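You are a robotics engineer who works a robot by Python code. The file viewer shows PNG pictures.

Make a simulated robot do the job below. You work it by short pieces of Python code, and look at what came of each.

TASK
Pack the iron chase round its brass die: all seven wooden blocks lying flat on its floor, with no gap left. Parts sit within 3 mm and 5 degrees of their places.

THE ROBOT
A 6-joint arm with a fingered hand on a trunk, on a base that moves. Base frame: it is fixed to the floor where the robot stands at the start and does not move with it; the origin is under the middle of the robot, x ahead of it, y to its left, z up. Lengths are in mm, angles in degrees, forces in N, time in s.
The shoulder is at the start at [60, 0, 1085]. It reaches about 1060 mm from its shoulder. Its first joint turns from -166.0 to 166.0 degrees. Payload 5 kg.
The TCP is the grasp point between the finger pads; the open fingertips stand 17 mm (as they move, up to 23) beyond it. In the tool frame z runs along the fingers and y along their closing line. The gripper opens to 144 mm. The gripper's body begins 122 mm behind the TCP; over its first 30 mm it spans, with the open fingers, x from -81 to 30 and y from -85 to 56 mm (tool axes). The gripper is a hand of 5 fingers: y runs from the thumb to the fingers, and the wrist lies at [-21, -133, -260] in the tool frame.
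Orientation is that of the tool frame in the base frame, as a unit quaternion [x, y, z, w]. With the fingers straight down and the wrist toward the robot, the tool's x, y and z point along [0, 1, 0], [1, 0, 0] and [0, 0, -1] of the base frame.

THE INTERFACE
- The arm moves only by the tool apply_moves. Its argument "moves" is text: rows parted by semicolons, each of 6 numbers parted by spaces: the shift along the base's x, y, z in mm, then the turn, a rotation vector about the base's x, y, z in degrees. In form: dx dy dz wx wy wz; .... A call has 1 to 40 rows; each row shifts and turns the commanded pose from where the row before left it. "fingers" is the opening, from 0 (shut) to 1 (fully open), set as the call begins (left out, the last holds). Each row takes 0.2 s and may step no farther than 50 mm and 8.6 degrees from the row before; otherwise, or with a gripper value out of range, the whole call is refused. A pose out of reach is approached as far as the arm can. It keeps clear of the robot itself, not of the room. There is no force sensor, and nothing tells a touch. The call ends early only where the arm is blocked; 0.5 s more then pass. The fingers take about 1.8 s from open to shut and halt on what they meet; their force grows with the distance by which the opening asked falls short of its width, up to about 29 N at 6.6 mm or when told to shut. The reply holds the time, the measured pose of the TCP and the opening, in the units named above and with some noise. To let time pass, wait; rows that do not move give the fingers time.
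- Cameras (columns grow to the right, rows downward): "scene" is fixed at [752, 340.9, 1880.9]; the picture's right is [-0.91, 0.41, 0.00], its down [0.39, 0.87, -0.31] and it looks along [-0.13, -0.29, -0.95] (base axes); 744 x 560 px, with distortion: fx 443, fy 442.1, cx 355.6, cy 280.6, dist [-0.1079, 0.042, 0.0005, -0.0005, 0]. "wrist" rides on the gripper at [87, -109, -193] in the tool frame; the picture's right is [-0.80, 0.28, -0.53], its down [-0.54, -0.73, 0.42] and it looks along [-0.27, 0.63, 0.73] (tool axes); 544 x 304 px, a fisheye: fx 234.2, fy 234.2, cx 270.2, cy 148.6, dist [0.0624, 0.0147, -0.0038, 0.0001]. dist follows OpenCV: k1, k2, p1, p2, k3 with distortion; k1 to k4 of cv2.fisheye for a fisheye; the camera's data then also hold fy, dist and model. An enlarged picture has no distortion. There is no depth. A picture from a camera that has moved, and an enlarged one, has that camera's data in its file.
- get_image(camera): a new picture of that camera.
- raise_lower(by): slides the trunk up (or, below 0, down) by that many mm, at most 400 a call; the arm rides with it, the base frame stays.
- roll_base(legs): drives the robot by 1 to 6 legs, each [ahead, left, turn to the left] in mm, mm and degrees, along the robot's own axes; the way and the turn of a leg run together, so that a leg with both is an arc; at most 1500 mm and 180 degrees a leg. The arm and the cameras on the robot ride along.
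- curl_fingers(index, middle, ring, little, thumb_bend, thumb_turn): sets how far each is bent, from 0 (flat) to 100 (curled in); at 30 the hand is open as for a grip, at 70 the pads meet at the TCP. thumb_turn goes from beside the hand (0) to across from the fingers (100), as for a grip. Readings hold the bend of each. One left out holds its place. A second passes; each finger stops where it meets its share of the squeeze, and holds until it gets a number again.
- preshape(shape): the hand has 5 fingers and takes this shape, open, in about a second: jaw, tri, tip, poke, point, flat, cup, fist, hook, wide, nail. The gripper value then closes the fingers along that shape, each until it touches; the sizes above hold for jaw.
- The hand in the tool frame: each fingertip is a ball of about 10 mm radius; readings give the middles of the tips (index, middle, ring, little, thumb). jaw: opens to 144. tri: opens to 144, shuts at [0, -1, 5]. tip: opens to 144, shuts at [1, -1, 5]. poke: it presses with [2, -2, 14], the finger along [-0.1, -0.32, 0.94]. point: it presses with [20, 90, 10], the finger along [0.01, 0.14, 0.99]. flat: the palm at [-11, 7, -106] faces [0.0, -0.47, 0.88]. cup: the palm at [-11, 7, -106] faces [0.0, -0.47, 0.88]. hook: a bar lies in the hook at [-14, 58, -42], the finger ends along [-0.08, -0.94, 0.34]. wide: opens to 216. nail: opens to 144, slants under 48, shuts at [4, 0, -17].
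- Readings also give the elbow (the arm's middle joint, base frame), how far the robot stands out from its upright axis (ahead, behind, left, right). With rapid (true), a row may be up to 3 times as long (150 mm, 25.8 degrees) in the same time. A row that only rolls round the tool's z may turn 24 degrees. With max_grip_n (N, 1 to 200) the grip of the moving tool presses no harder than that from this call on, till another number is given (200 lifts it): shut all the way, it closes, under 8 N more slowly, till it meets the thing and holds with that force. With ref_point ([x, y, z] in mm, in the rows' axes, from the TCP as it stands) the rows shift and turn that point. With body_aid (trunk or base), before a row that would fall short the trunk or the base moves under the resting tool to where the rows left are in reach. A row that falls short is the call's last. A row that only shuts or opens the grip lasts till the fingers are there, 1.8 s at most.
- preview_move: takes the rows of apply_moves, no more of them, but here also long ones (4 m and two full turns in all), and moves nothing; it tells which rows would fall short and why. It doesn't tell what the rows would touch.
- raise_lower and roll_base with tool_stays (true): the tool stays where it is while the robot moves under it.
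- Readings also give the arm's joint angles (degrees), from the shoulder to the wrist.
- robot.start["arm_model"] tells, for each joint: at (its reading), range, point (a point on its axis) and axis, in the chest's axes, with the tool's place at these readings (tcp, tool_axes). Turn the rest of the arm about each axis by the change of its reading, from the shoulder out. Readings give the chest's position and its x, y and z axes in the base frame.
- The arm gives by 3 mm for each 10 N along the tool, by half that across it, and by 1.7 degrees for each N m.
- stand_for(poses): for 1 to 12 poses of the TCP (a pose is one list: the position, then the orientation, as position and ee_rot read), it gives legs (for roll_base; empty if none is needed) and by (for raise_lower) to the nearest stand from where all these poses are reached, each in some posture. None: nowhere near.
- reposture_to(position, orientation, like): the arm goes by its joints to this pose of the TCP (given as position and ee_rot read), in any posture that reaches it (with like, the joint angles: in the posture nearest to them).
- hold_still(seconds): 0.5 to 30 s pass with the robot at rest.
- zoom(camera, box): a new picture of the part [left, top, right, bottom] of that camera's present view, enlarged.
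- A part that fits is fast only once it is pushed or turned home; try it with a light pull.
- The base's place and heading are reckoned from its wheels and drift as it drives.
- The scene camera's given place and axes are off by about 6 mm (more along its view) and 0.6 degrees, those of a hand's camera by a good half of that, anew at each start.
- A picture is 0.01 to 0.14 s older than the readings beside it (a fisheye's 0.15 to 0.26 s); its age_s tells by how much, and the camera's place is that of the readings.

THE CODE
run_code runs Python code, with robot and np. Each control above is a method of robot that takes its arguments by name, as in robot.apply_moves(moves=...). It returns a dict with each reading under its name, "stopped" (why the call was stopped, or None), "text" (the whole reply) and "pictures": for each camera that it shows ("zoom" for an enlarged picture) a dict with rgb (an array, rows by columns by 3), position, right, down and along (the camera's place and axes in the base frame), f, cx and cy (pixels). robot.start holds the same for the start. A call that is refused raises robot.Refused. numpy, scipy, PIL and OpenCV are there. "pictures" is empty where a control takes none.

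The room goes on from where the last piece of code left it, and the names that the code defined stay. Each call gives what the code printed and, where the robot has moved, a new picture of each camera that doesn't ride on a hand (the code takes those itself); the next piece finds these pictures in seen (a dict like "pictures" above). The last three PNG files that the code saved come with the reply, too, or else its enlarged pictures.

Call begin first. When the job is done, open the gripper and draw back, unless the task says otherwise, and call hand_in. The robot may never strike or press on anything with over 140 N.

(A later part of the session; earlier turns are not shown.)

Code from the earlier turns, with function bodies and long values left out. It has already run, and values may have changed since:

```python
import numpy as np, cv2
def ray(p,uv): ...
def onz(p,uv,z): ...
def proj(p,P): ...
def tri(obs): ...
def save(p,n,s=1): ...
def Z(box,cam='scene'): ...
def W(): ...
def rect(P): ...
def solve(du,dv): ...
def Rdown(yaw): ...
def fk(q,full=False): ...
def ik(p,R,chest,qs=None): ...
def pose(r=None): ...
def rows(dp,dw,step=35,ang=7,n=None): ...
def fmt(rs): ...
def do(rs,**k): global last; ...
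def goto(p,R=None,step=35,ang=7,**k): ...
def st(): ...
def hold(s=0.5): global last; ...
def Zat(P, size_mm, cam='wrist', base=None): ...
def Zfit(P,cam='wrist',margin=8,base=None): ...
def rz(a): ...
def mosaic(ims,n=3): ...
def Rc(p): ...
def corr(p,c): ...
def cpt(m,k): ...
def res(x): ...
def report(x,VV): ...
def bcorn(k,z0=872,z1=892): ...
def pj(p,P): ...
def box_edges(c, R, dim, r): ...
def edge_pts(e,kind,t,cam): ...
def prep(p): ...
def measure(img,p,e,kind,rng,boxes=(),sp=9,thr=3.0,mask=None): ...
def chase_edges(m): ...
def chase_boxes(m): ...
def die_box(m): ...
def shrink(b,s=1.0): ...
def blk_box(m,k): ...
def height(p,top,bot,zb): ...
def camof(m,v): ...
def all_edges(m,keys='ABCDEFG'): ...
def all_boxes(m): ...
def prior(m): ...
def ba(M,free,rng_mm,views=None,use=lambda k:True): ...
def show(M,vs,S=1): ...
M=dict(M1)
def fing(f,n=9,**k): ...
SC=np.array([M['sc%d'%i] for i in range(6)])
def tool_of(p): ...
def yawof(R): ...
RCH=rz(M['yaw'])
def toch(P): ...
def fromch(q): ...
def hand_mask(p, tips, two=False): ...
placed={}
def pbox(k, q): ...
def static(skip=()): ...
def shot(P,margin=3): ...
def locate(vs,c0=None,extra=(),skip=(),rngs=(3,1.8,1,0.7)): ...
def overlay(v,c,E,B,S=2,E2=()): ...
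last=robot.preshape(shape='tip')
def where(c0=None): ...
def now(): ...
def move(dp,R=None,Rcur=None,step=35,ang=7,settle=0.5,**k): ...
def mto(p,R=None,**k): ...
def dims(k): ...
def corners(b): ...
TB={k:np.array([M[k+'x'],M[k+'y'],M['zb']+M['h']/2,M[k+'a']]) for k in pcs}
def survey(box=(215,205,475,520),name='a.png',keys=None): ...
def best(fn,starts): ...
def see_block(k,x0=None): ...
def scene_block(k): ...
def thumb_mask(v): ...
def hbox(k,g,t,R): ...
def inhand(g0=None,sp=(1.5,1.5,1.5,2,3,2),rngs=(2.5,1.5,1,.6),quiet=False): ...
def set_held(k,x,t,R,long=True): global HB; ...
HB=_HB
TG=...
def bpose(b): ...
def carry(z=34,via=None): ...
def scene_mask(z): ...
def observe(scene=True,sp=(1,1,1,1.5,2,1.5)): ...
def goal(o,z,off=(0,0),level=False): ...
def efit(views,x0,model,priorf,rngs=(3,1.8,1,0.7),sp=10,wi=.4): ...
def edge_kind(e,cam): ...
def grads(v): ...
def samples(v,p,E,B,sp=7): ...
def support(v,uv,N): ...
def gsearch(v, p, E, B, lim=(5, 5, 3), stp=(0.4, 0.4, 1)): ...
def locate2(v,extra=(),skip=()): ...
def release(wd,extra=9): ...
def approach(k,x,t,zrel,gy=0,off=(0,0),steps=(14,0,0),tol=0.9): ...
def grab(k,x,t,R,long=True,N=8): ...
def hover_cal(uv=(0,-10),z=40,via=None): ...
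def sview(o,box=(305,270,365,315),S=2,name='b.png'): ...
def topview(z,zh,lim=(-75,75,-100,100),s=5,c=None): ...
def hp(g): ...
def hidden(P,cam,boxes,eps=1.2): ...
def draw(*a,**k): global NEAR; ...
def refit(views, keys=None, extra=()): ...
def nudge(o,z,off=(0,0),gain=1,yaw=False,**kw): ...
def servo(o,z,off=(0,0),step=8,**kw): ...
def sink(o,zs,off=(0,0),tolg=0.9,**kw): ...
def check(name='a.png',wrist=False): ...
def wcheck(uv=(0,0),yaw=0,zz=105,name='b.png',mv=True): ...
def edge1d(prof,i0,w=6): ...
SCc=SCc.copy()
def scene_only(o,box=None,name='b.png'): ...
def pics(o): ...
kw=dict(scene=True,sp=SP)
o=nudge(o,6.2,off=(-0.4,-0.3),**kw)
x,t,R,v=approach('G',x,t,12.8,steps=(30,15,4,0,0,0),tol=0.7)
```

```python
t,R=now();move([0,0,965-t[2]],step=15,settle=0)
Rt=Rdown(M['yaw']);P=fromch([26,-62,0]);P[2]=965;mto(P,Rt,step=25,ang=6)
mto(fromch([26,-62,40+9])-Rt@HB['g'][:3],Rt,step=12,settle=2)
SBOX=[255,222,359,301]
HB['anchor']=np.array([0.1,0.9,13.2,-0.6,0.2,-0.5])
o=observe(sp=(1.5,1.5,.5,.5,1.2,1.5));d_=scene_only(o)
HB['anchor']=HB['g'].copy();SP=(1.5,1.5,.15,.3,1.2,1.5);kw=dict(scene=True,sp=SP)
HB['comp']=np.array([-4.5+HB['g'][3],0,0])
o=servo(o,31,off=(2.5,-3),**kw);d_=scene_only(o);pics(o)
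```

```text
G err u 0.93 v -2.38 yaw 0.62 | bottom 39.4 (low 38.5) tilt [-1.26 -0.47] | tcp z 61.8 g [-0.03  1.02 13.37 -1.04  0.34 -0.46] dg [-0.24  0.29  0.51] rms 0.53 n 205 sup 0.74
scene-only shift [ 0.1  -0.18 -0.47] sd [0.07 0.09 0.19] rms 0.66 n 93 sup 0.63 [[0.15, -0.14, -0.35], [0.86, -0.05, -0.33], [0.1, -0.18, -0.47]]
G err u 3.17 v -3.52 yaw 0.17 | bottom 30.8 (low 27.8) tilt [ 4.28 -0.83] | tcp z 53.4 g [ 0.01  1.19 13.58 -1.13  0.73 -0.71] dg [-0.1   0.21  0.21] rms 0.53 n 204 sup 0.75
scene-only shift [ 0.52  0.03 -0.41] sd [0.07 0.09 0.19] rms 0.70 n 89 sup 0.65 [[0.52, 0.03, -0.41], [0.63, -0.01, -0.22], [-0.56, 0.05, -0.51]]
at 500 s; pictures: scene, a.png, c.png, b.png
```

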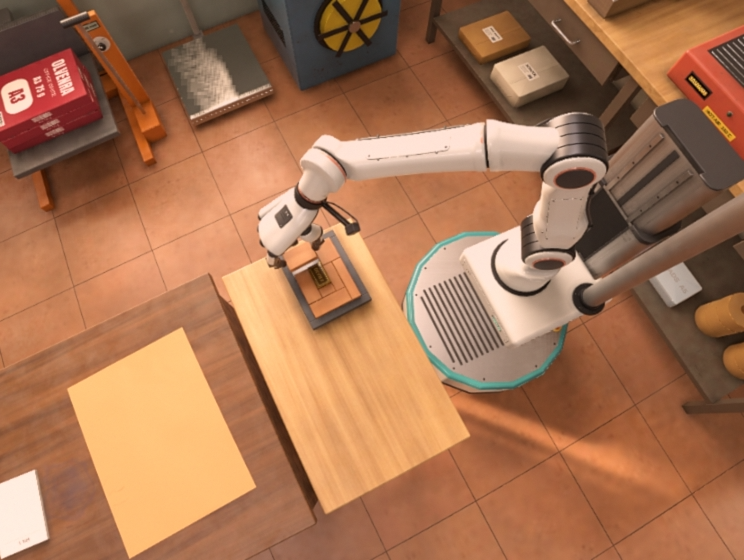

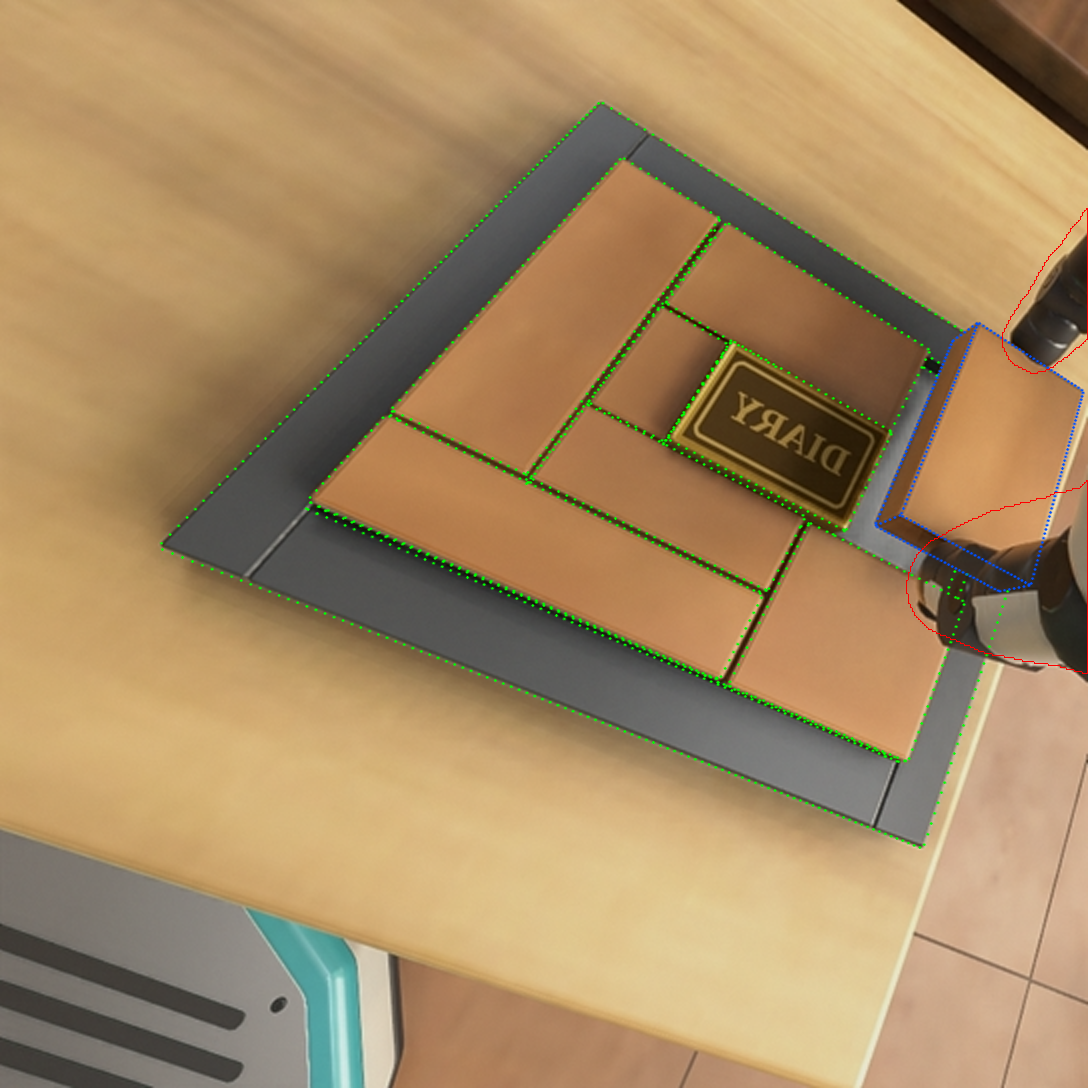

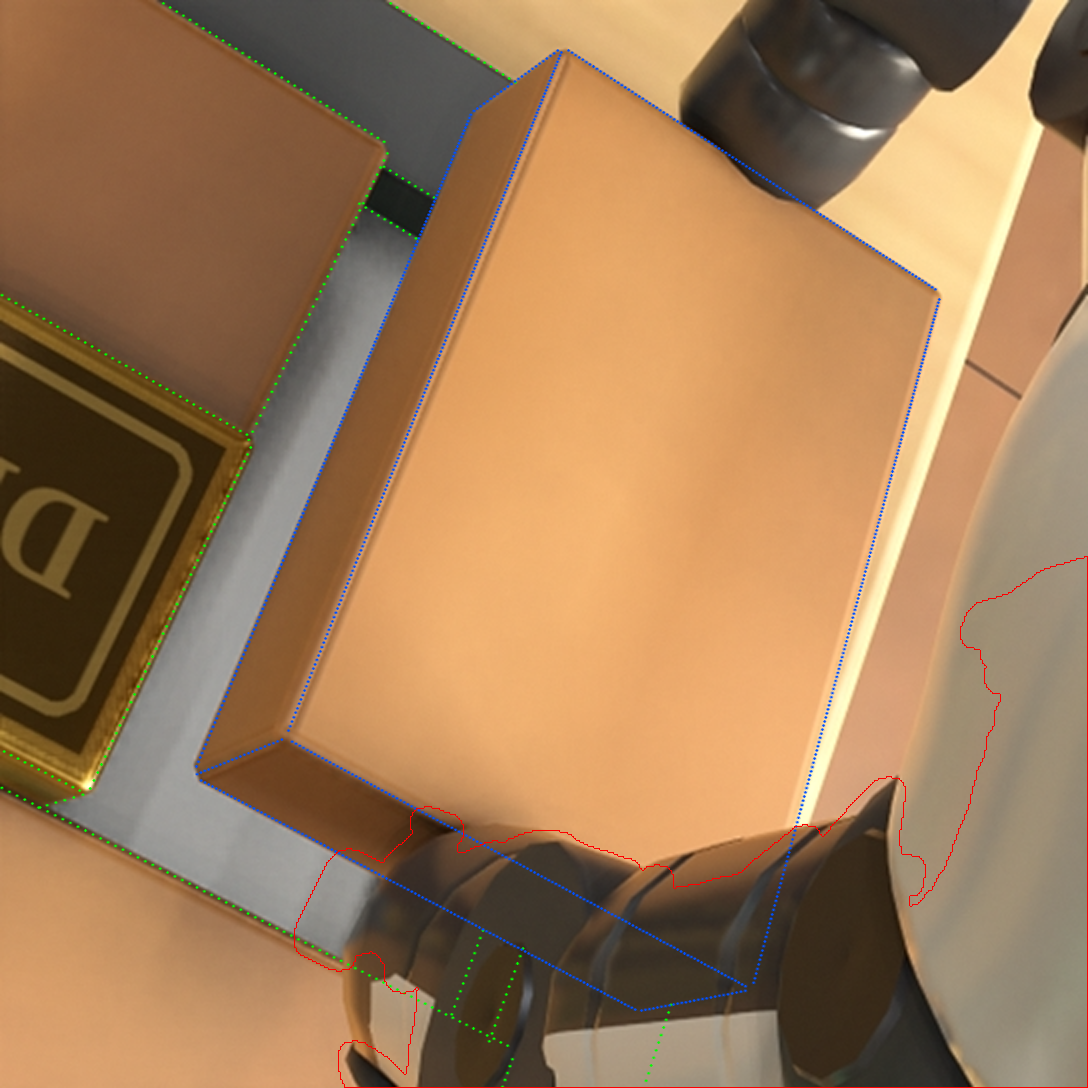

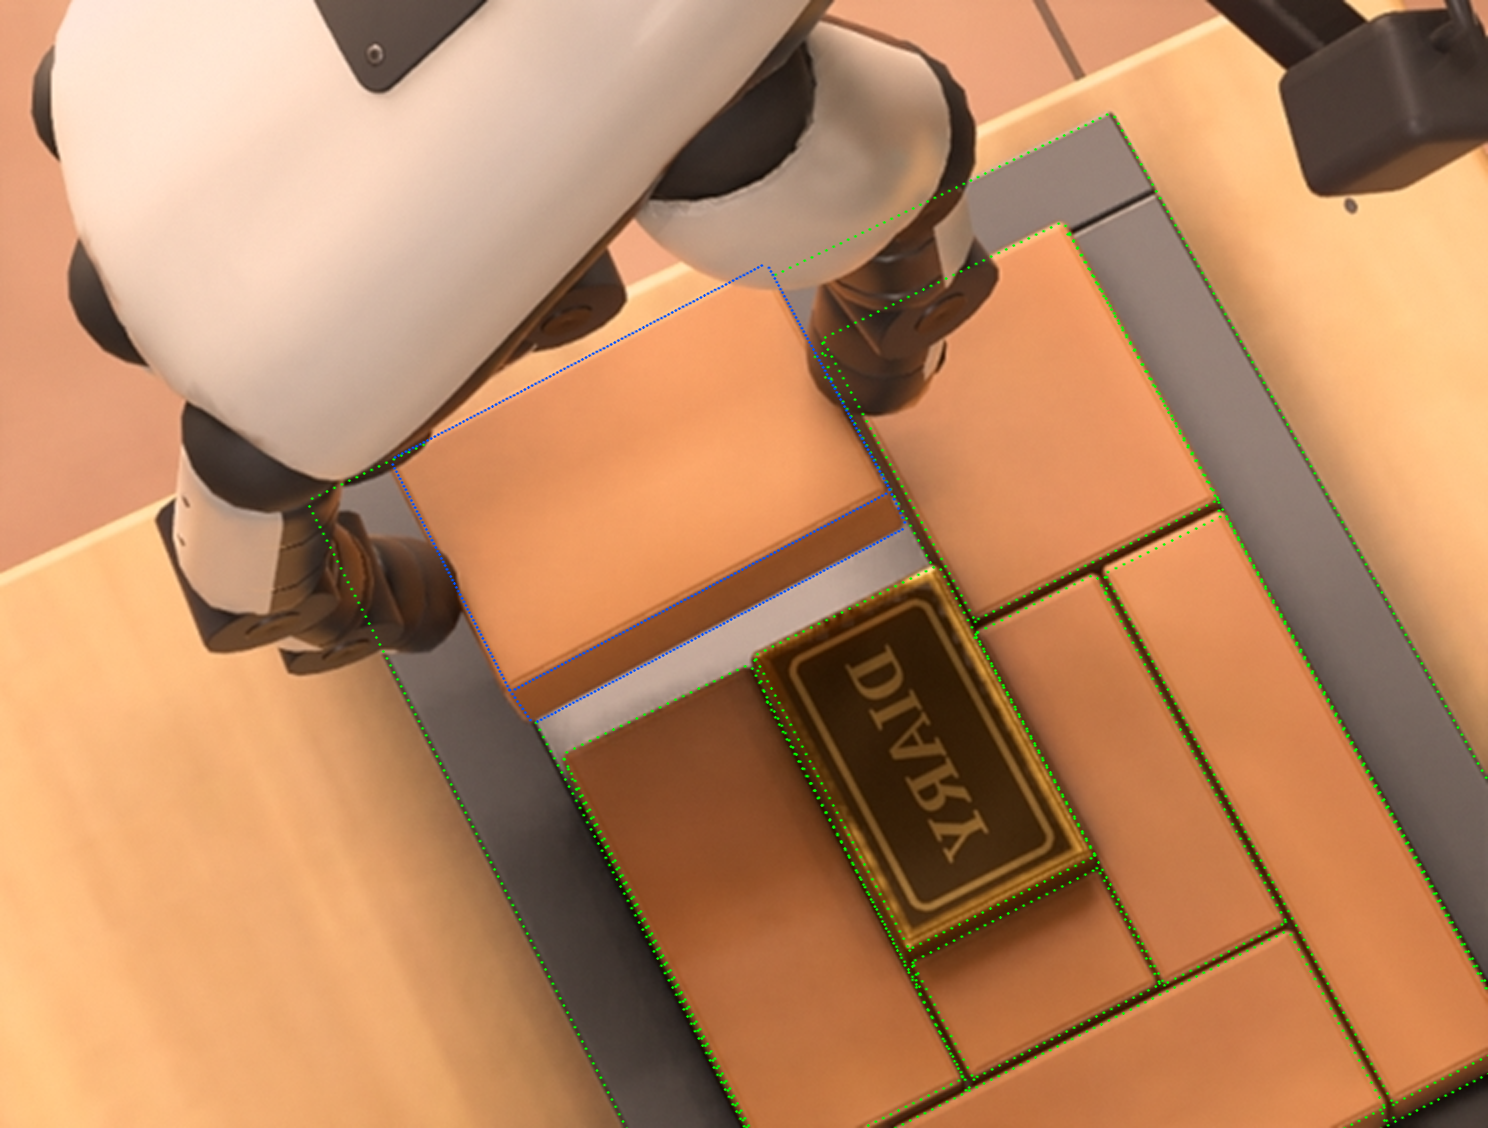

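```python
o=nudge(o,22,off=(2.5,-3),**kw)
o=nudge(o,15.8,off=(2.2,-2.8),**kw)
def planeview(o,name='a.png',s=10):
    c,Rb,d=o['hb'];z=Z(SBOX);p=corr(z,SC+SCc);sg=np.sign(Rb[:,0]@RCH[:,0])
    a=np.arange(48,-48,-1/s);b=np.arange(36,-36,-1/s);A_,B_=np.meshgrid(a,b,indexing='ij')
    P=c+Rb[:,2]*d[2]/2+sg*(A_[...,None]*Rb[:,0]+B_[...,None]*Rb[:,1]);uv=pj(p,P).astype(np.float32)
    im=cv2.remap(z['rgb'],uv[...,0],uv[...,1],cv2.INTER_CUBIC)
    for u in(d[0]/2,-d[0]/2): im[int(round((48-u)*s)),::5]=(0,0,255)
    for u in(d[1]/2,-d[1]/2): im[::5,int(round((36-u)*s))]=(0,0,255)
    save(im,name)
planeview(o);d_=scene_only(o);save(o['bov'],'c.png')
```

```text
G err u 1.93 v -2.94 yaw 0.46 | bottom 21.6 (low 18.9) tilt [4.43 0.06] | tcp z 44.2 g [-0.43  1.58 13.41 -1.08 -0.15 -1.01] dg [-0.2   0.27  0.15] rms 0.47 n 193 sup 0.76
G err u 2.66 v -3.29 yaw 0.43 | bottom 15.2 (low 12.4) tilt [4.57 0.13] | tcp z 37.8 g [-0.45  1.49 13.45 -0.85 -0.1  -0.99] dg [-0.22  0.24  0.16] rms 0.47 n 192 sup 0.75
scene-only shift [ 0.23 -0.05 -0.12] sd [0.08 0.09 0.19] rms 0.55 n 79 sup 0.71 [[0.22, -0.05, -0.14], [0.23, -0.05, -0.12], [-1.0, -0.15, 0.06]]
at 505 s; pictures: scene, a.png, b.png, c.png
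```

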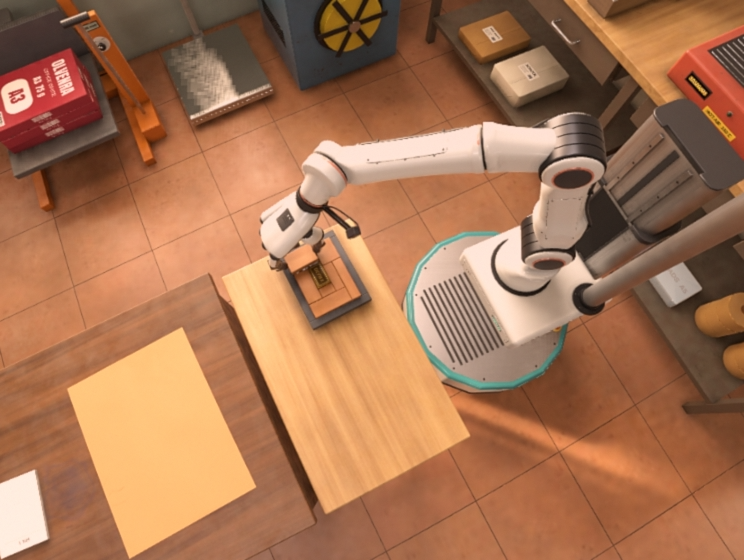

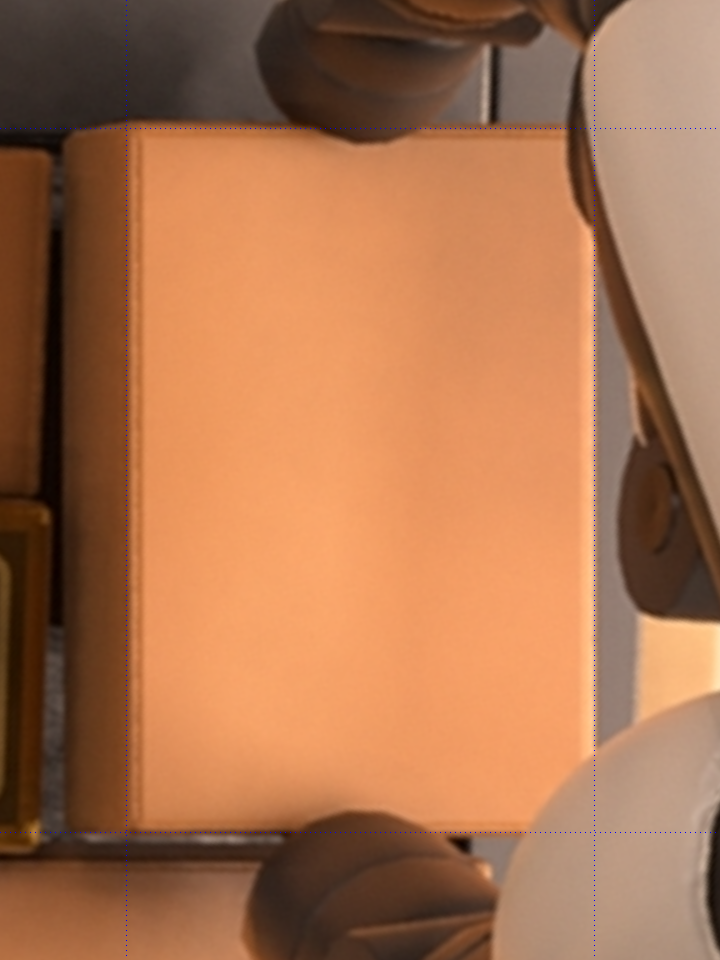

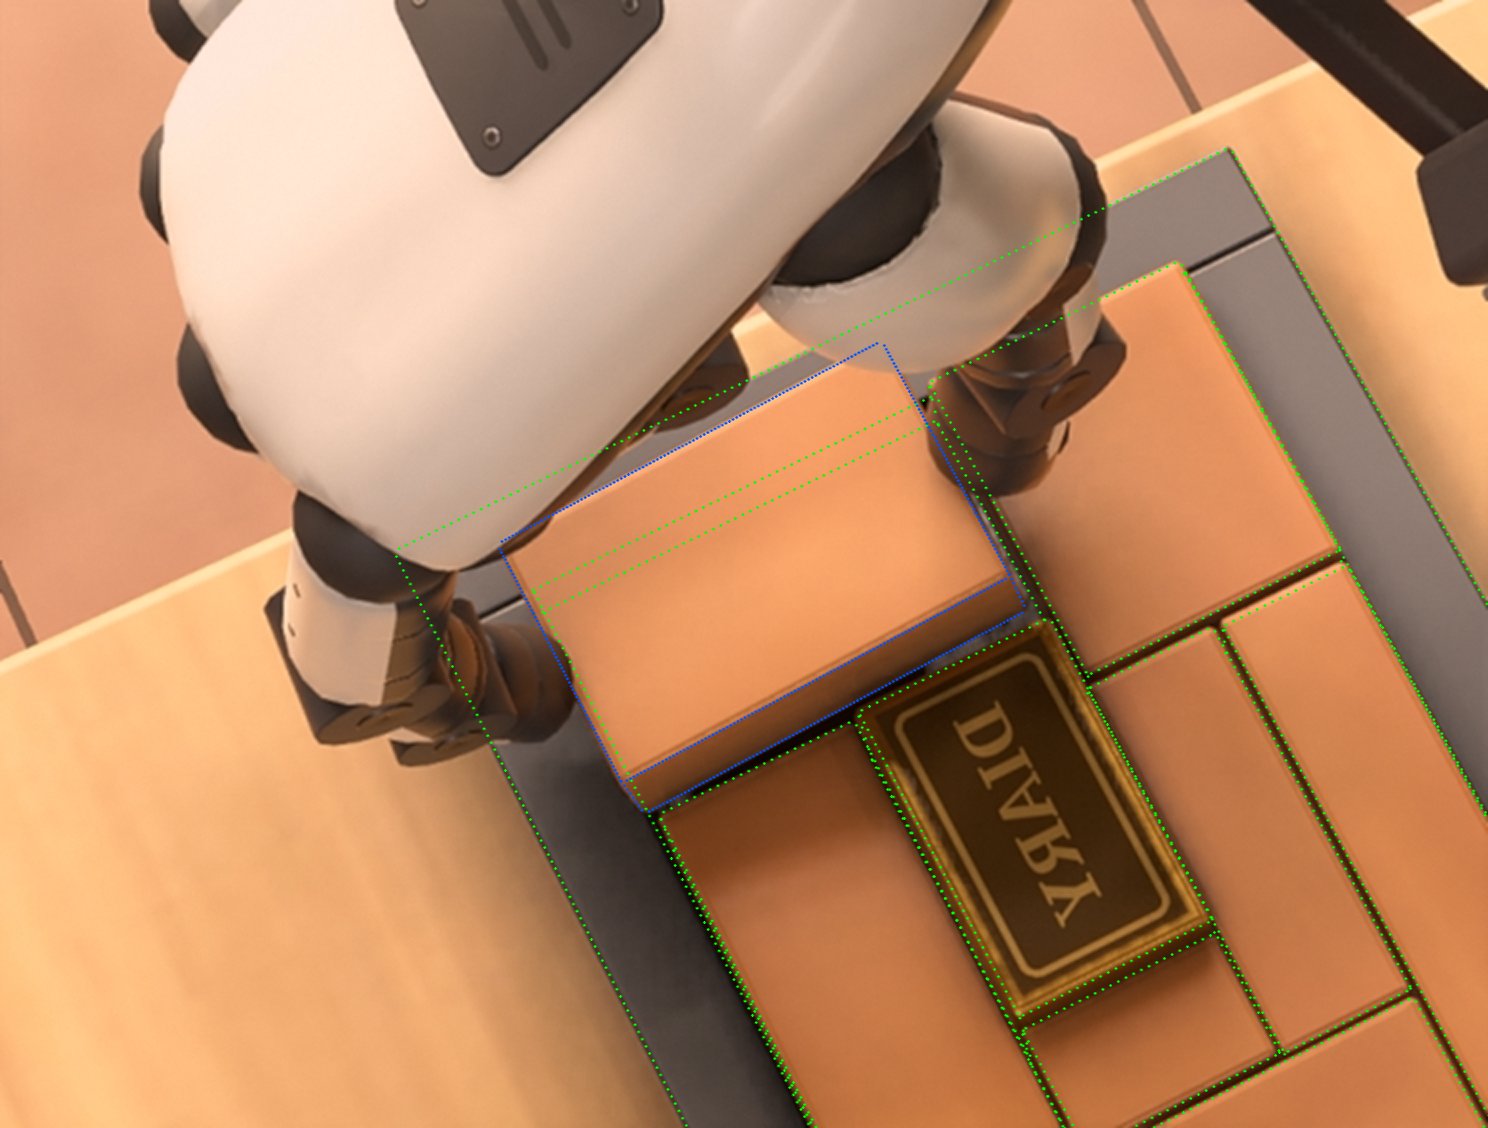

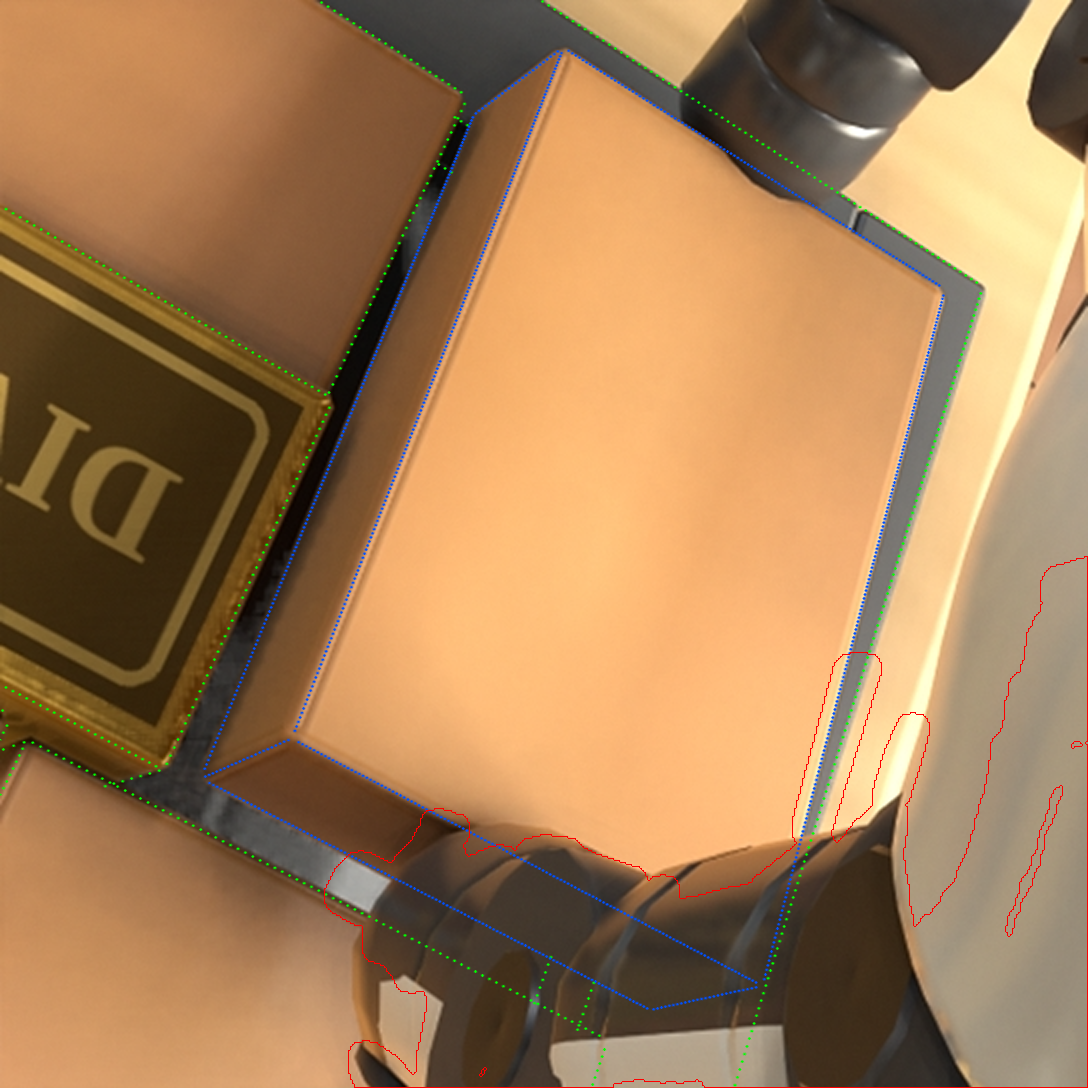

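```python
o=nudge(o,15,off=(1.2,-1),yaw=abs(o['e'][2])>.35,**kw)
o=nudge(o,14.8,off=(0.5,0.5),yaw=abs(o['e'][2])>.35,**kw)
for i in range(4):
    if -0.2<o['e'][0]<0.8 and o['e'][1]>0.0 and abs(o['e'][2])<.5: break
    o=nudge(o,14.6,off=(0.3,0.5),yaw=abs(o['e'][2])>.35,**kw)
planeview(o);d_=scene_only(o);save(o['bov'],'c.png')
```

```text
G err u 1.12 v -1.04 yaw -0.45 | bottom 15.3 (low 12.3) tilt [4.63 0.22] | tcp z 37.9 g [-0.14  1.44 13.48 -0.86 -0.42 -0.5 ] dg [-0.21  0.29  0.15] rms 0.48 n 194 sup 0.76
G err u 0.79 v -0.27 yaw 0.54 | bottom 15.2 (low 12.0) tilt [4.69 1.  ] | tcp z 37.9 g [-0.82  1.59 13.5  -0.82 -1.18 -0.95] dg [-0.46  0.48  0.26] rms 0.50 n 195 sup 0.75
G err u 0.72 v -0.28 yaw 0.32 | bottom 15.2 (low 11.9) tilt [4.79 1.05] | tcp z 37.8 g [-0.95  1.48 13.45 -0.87 -1.23 -1.32] dg [-0.46  0.4   0.22] rms 0.47 n 194 sup 0.76
G err u 0.42 v -0.23 yaw 0.27 | bottom 14.9 (low 11.4) tilt [4.76 1.51] | tcp z 37.5 g [-1.33  1.51 13.41 -0.91 -1.68 -1.23] dg [-0.62  0.44  0.2 ] rms 0.51 n 195 sup 0.77
G err u 0.39 v -0.27 yaw 0.26 | bottom 14.9 (low 11.3) tilt [4.7  1.75] | tcp z 37.5 g [-1.28  1.57 13.45 -0.87 -1.9  -1.15] dg [-0.61  0.51  0.25] rms 0.49 n 194 sup 0.76
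G err u 0.35 v -0.31 yaw 0.24 | bottom 14.9 (low 10.9) tilt [4.67 2.64] | tcp z 37.5 g [-1.78  1.51 13.47 -0.89 -2.7  -1.11] dg [-0.41  0.47  0.24] rms 0.50 n 194 sup 0.76
scene-only shift [0.18 0.03 0.05] sd [0.08 0.11 0.27] rms 0.55 n 59 sup 0.72 [[0.18, 0.03, 0.05], [0.18, 0.03, 0.04], [0.05, 0.03, 0.34]]
at 516 s; pictures: scene, a.png, b.png, c.png
```

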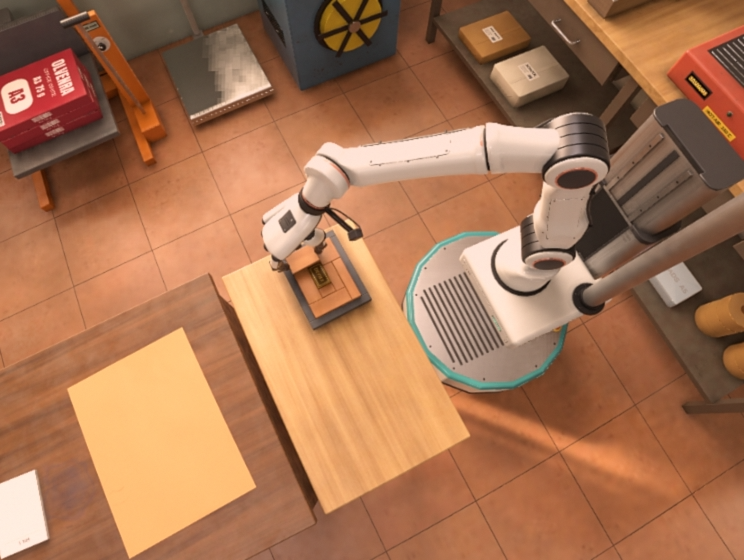

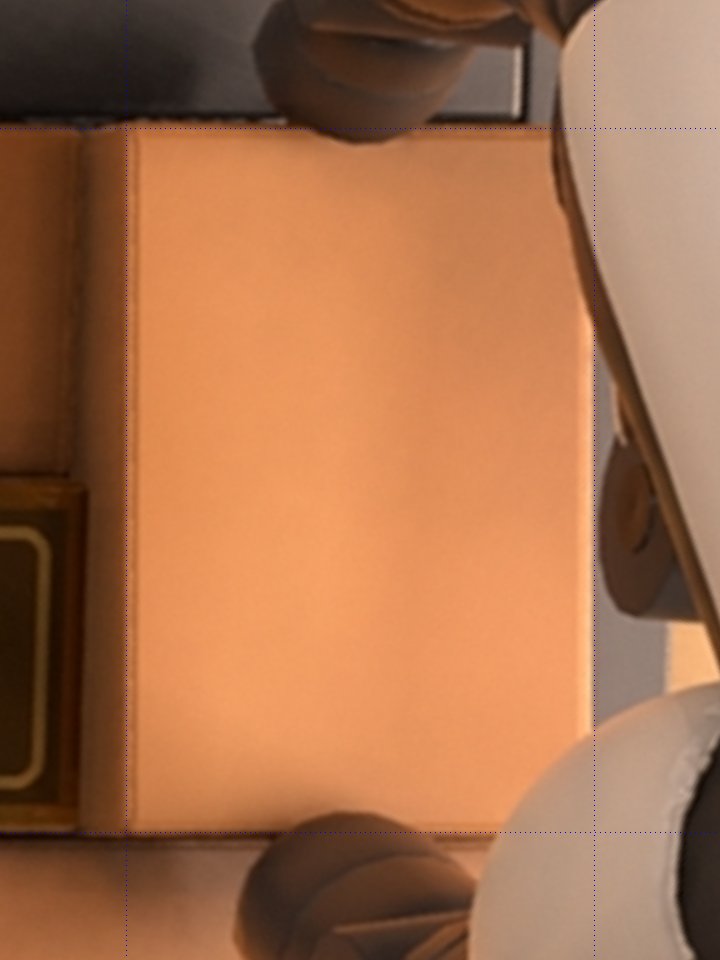

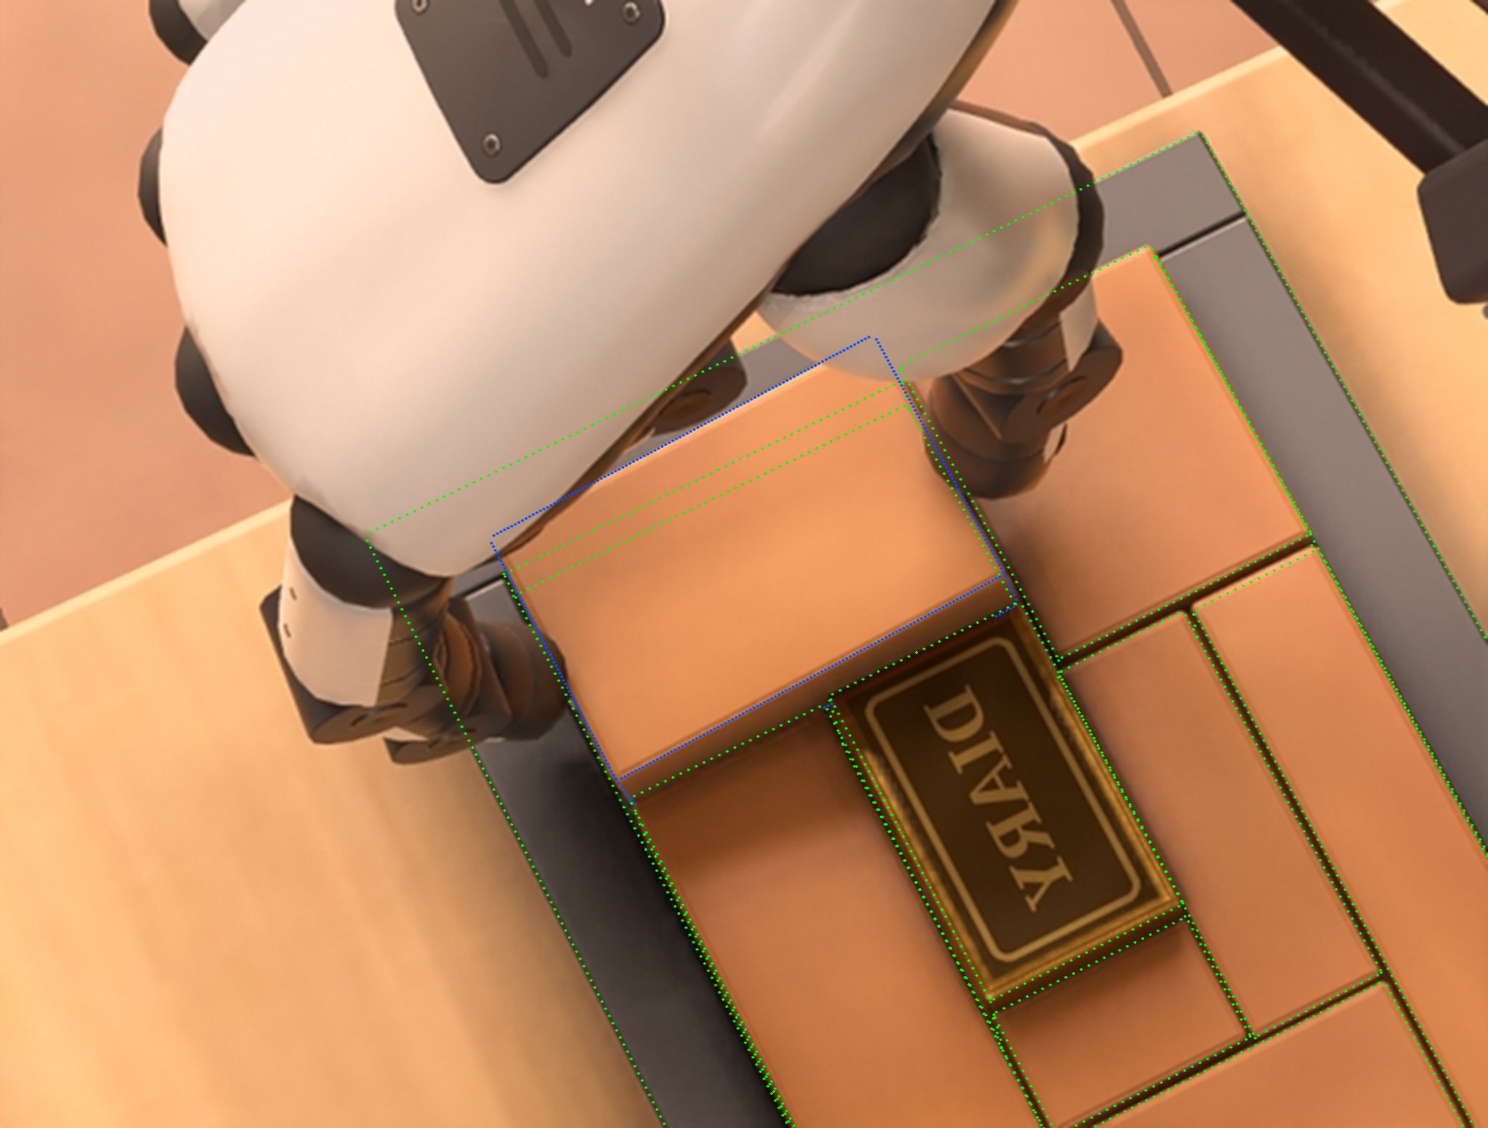

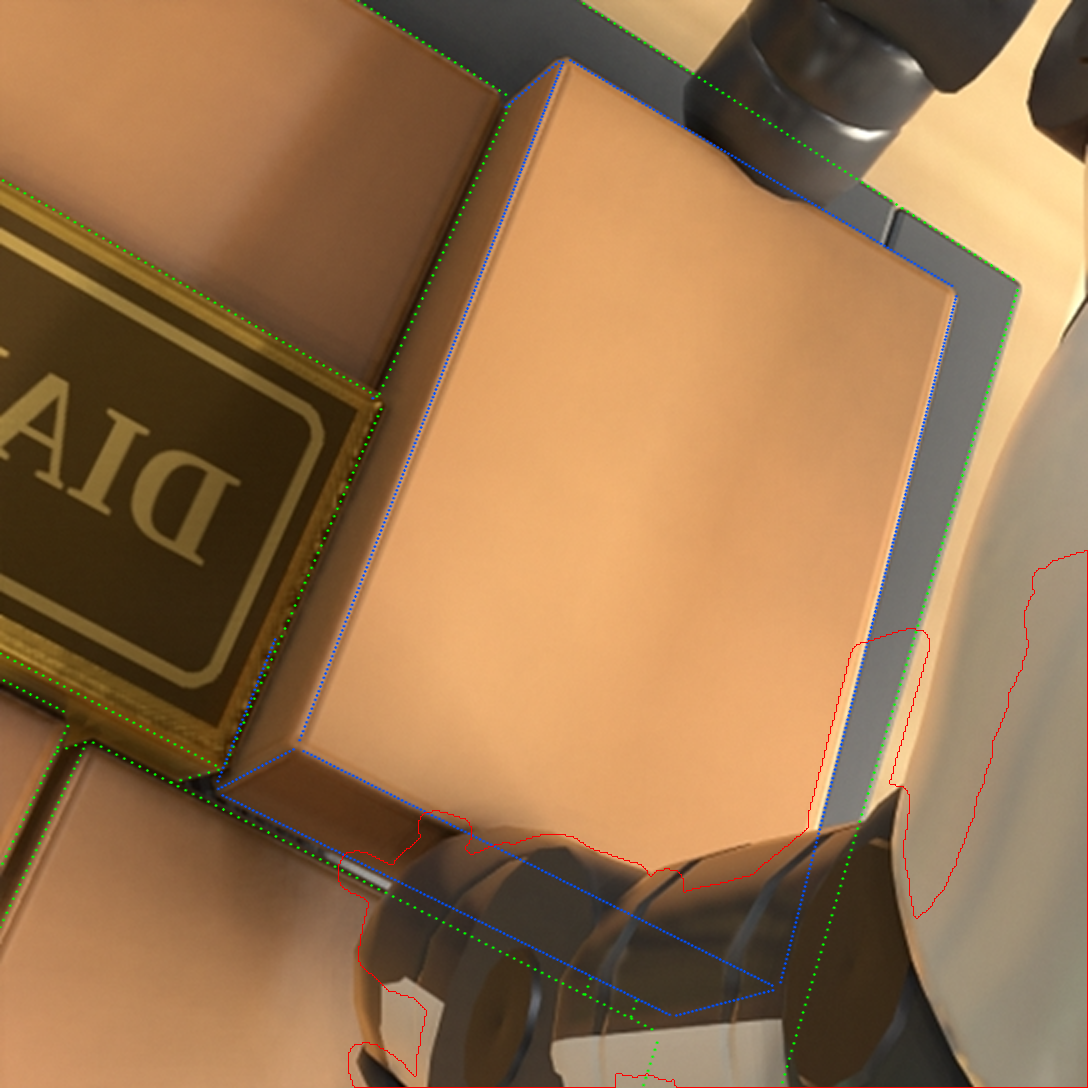

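```python
placed['F'][1]=5.5
def shift(d,**kw):
    do(rows(RCH@np.array(d,float),np.zeros(3),6));hold(1.5);return observe(**kw)
print('tool',toch(o['t']))
o=shift([0,-1.6,0],**kw);print('tool',toch(o['t']))
planeview(o);d_=scene_only(o);save(o['bov'],'c.png')
```

```text
tool [ 23.98 -57.93  37.45]
G err u 0.25 v -0.35 yaw 0.15 | bottom 14.3 (low 10.6) tilt [4.78 2.05] | tcp z 36.9 g [-1.08  1.44 13.46 -0.89 -2.18 -1.02] dg [-0.64  0.51  0.25] rms 0.47 n 189 sup 0.75
tool [ 23.96 -58.68  36.94]
scene-only shift [0.19 0.05 0.06] sd [0.08 0.11 0.25] rms 0.53 n 62 sup 0.72 [[0.19, 0.05, 0.06], [0.19, 0.05, 0.06], [0.03, 0.04, 0.19]]
at 518 s; pictures: scene, a.png, b.png, c.png
```

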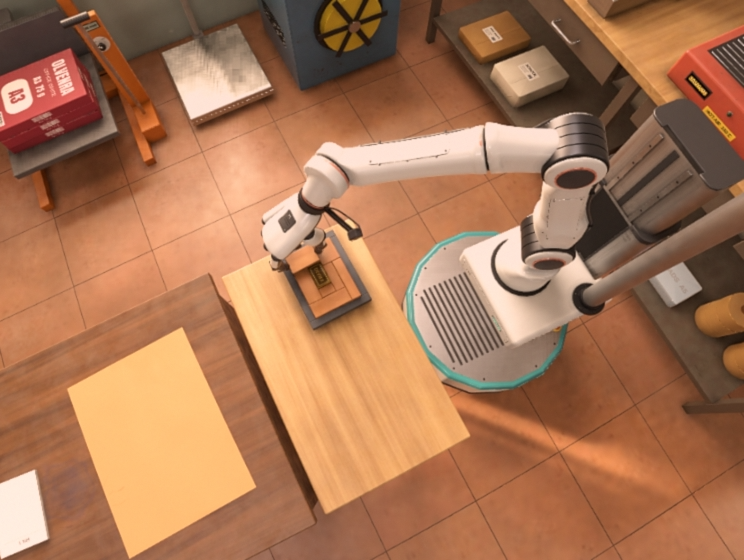

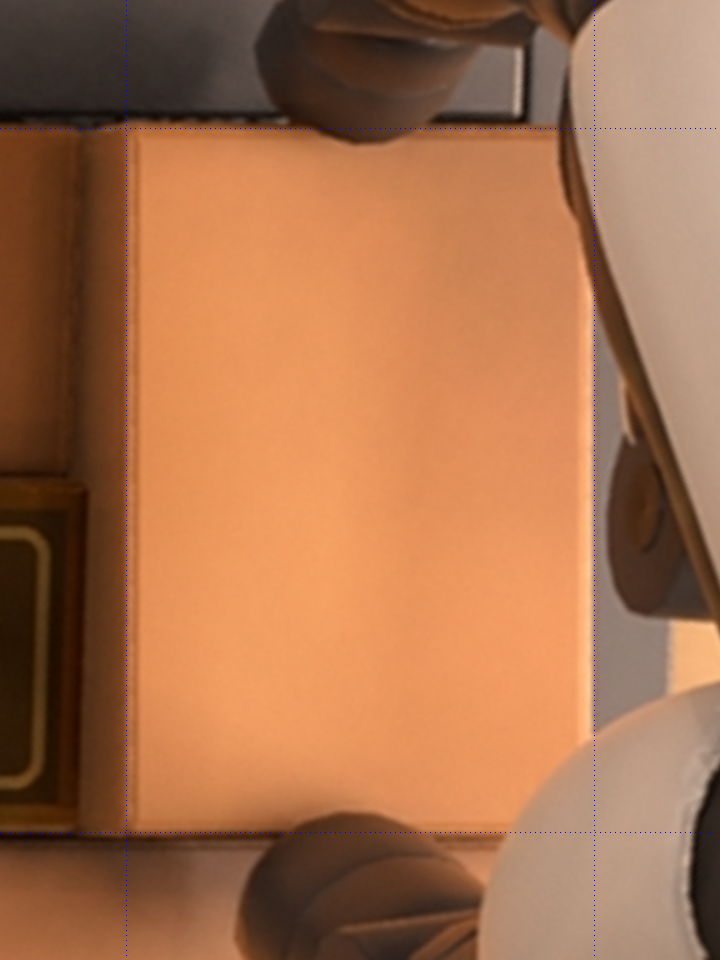

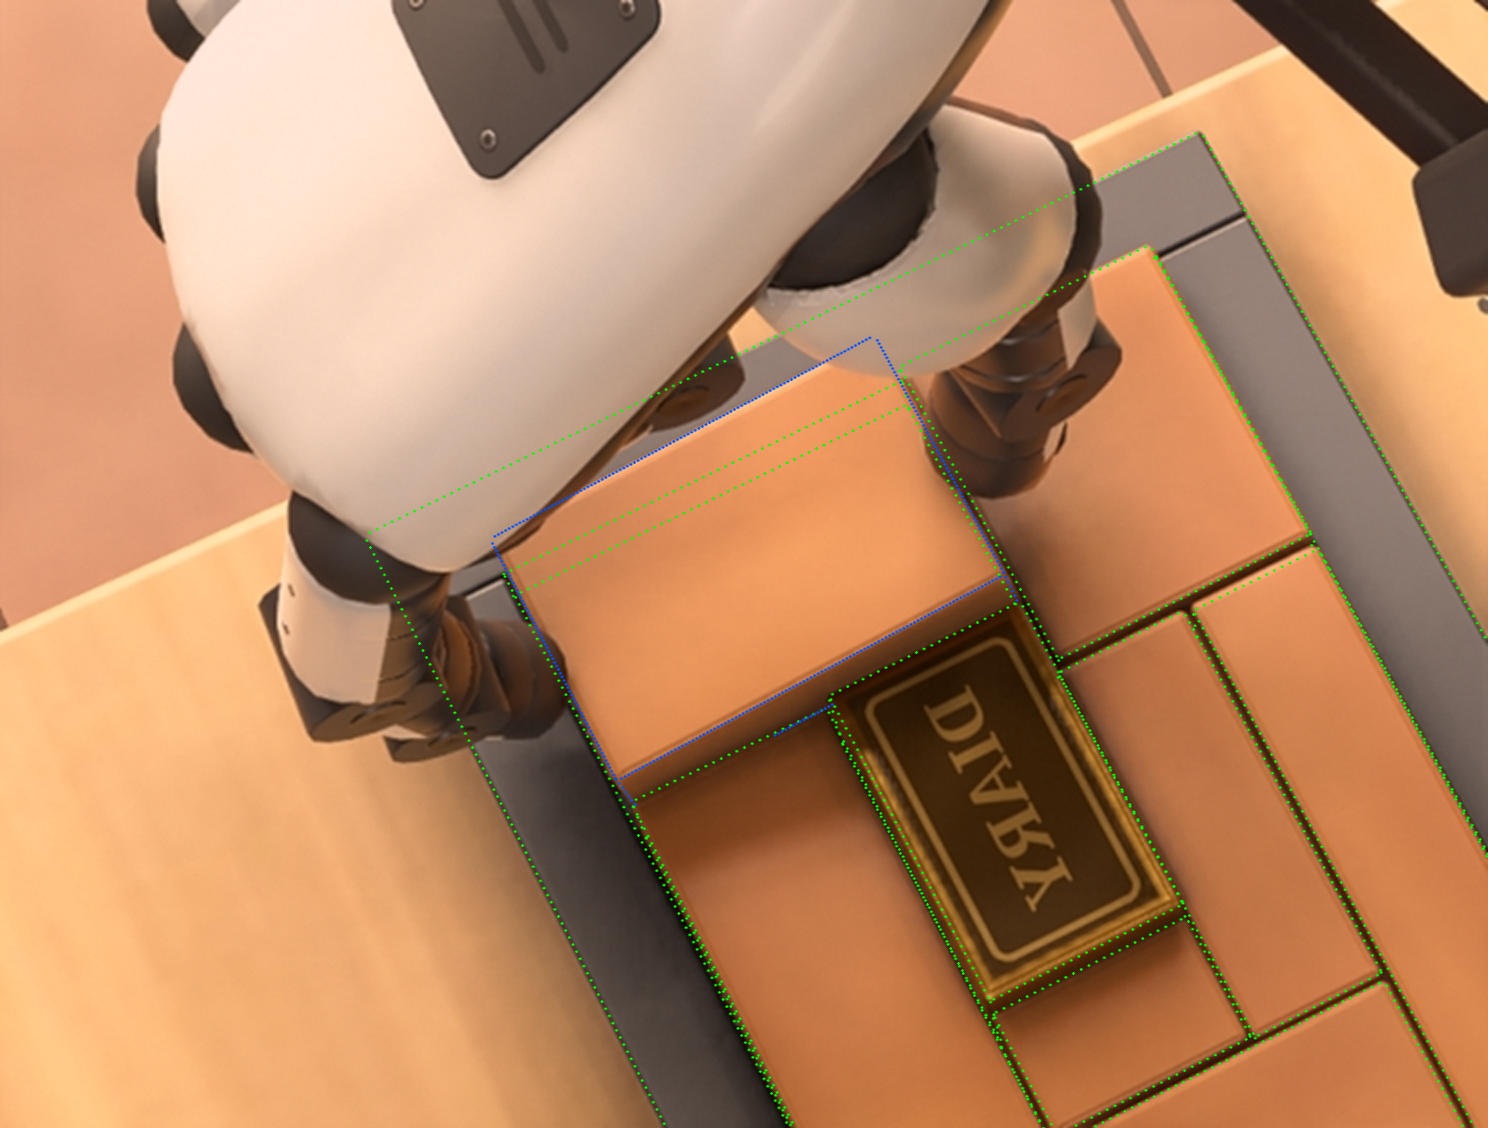

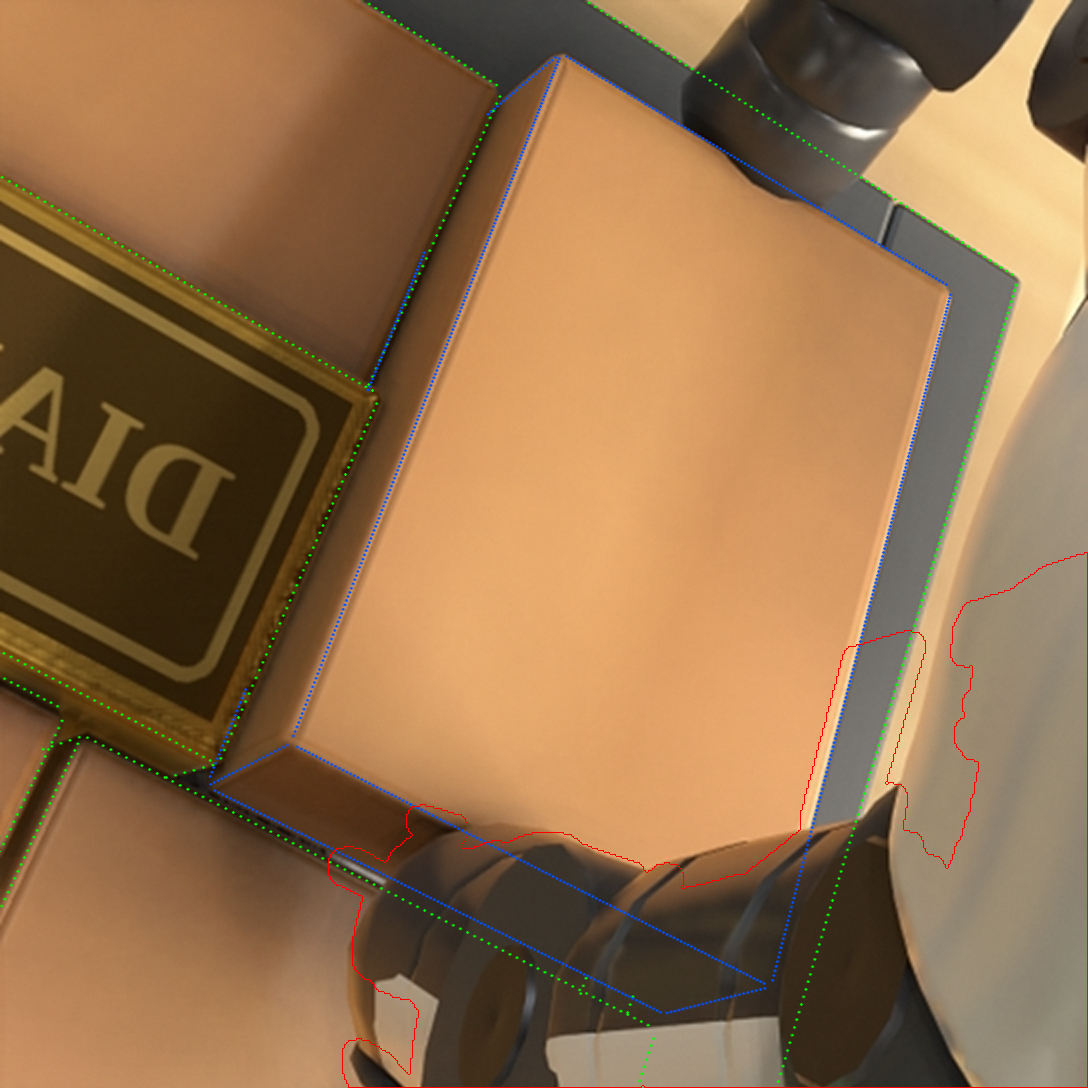

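```python
o=shift([0,-1.0,0],**kw)
planeview(o)
scene_only(o)
```

```text
G err u 0.14 v -0.37 yaw 0.15 | bottom 13.8 (low 10.3) tilt [4.76 1.48] | tcp z 36.4 g [-0.86  1.5  13.51 -0.82 -1.62 -0.96] dg [-0.64  0.54  0.27] rms 0.48 n 190 sup 0.76
scene-only shift [0.14 0.04 0.2 ] sd [0.08 0.11 0.24] rms 0.45 n 61 sup 0.73 [[0.14, 0.04, 0.2], [0.14, 0.04, 0.2], [-0.23, -0.04, -0.43]]
at 520 s; pictures: scene, a.png, b.png
```

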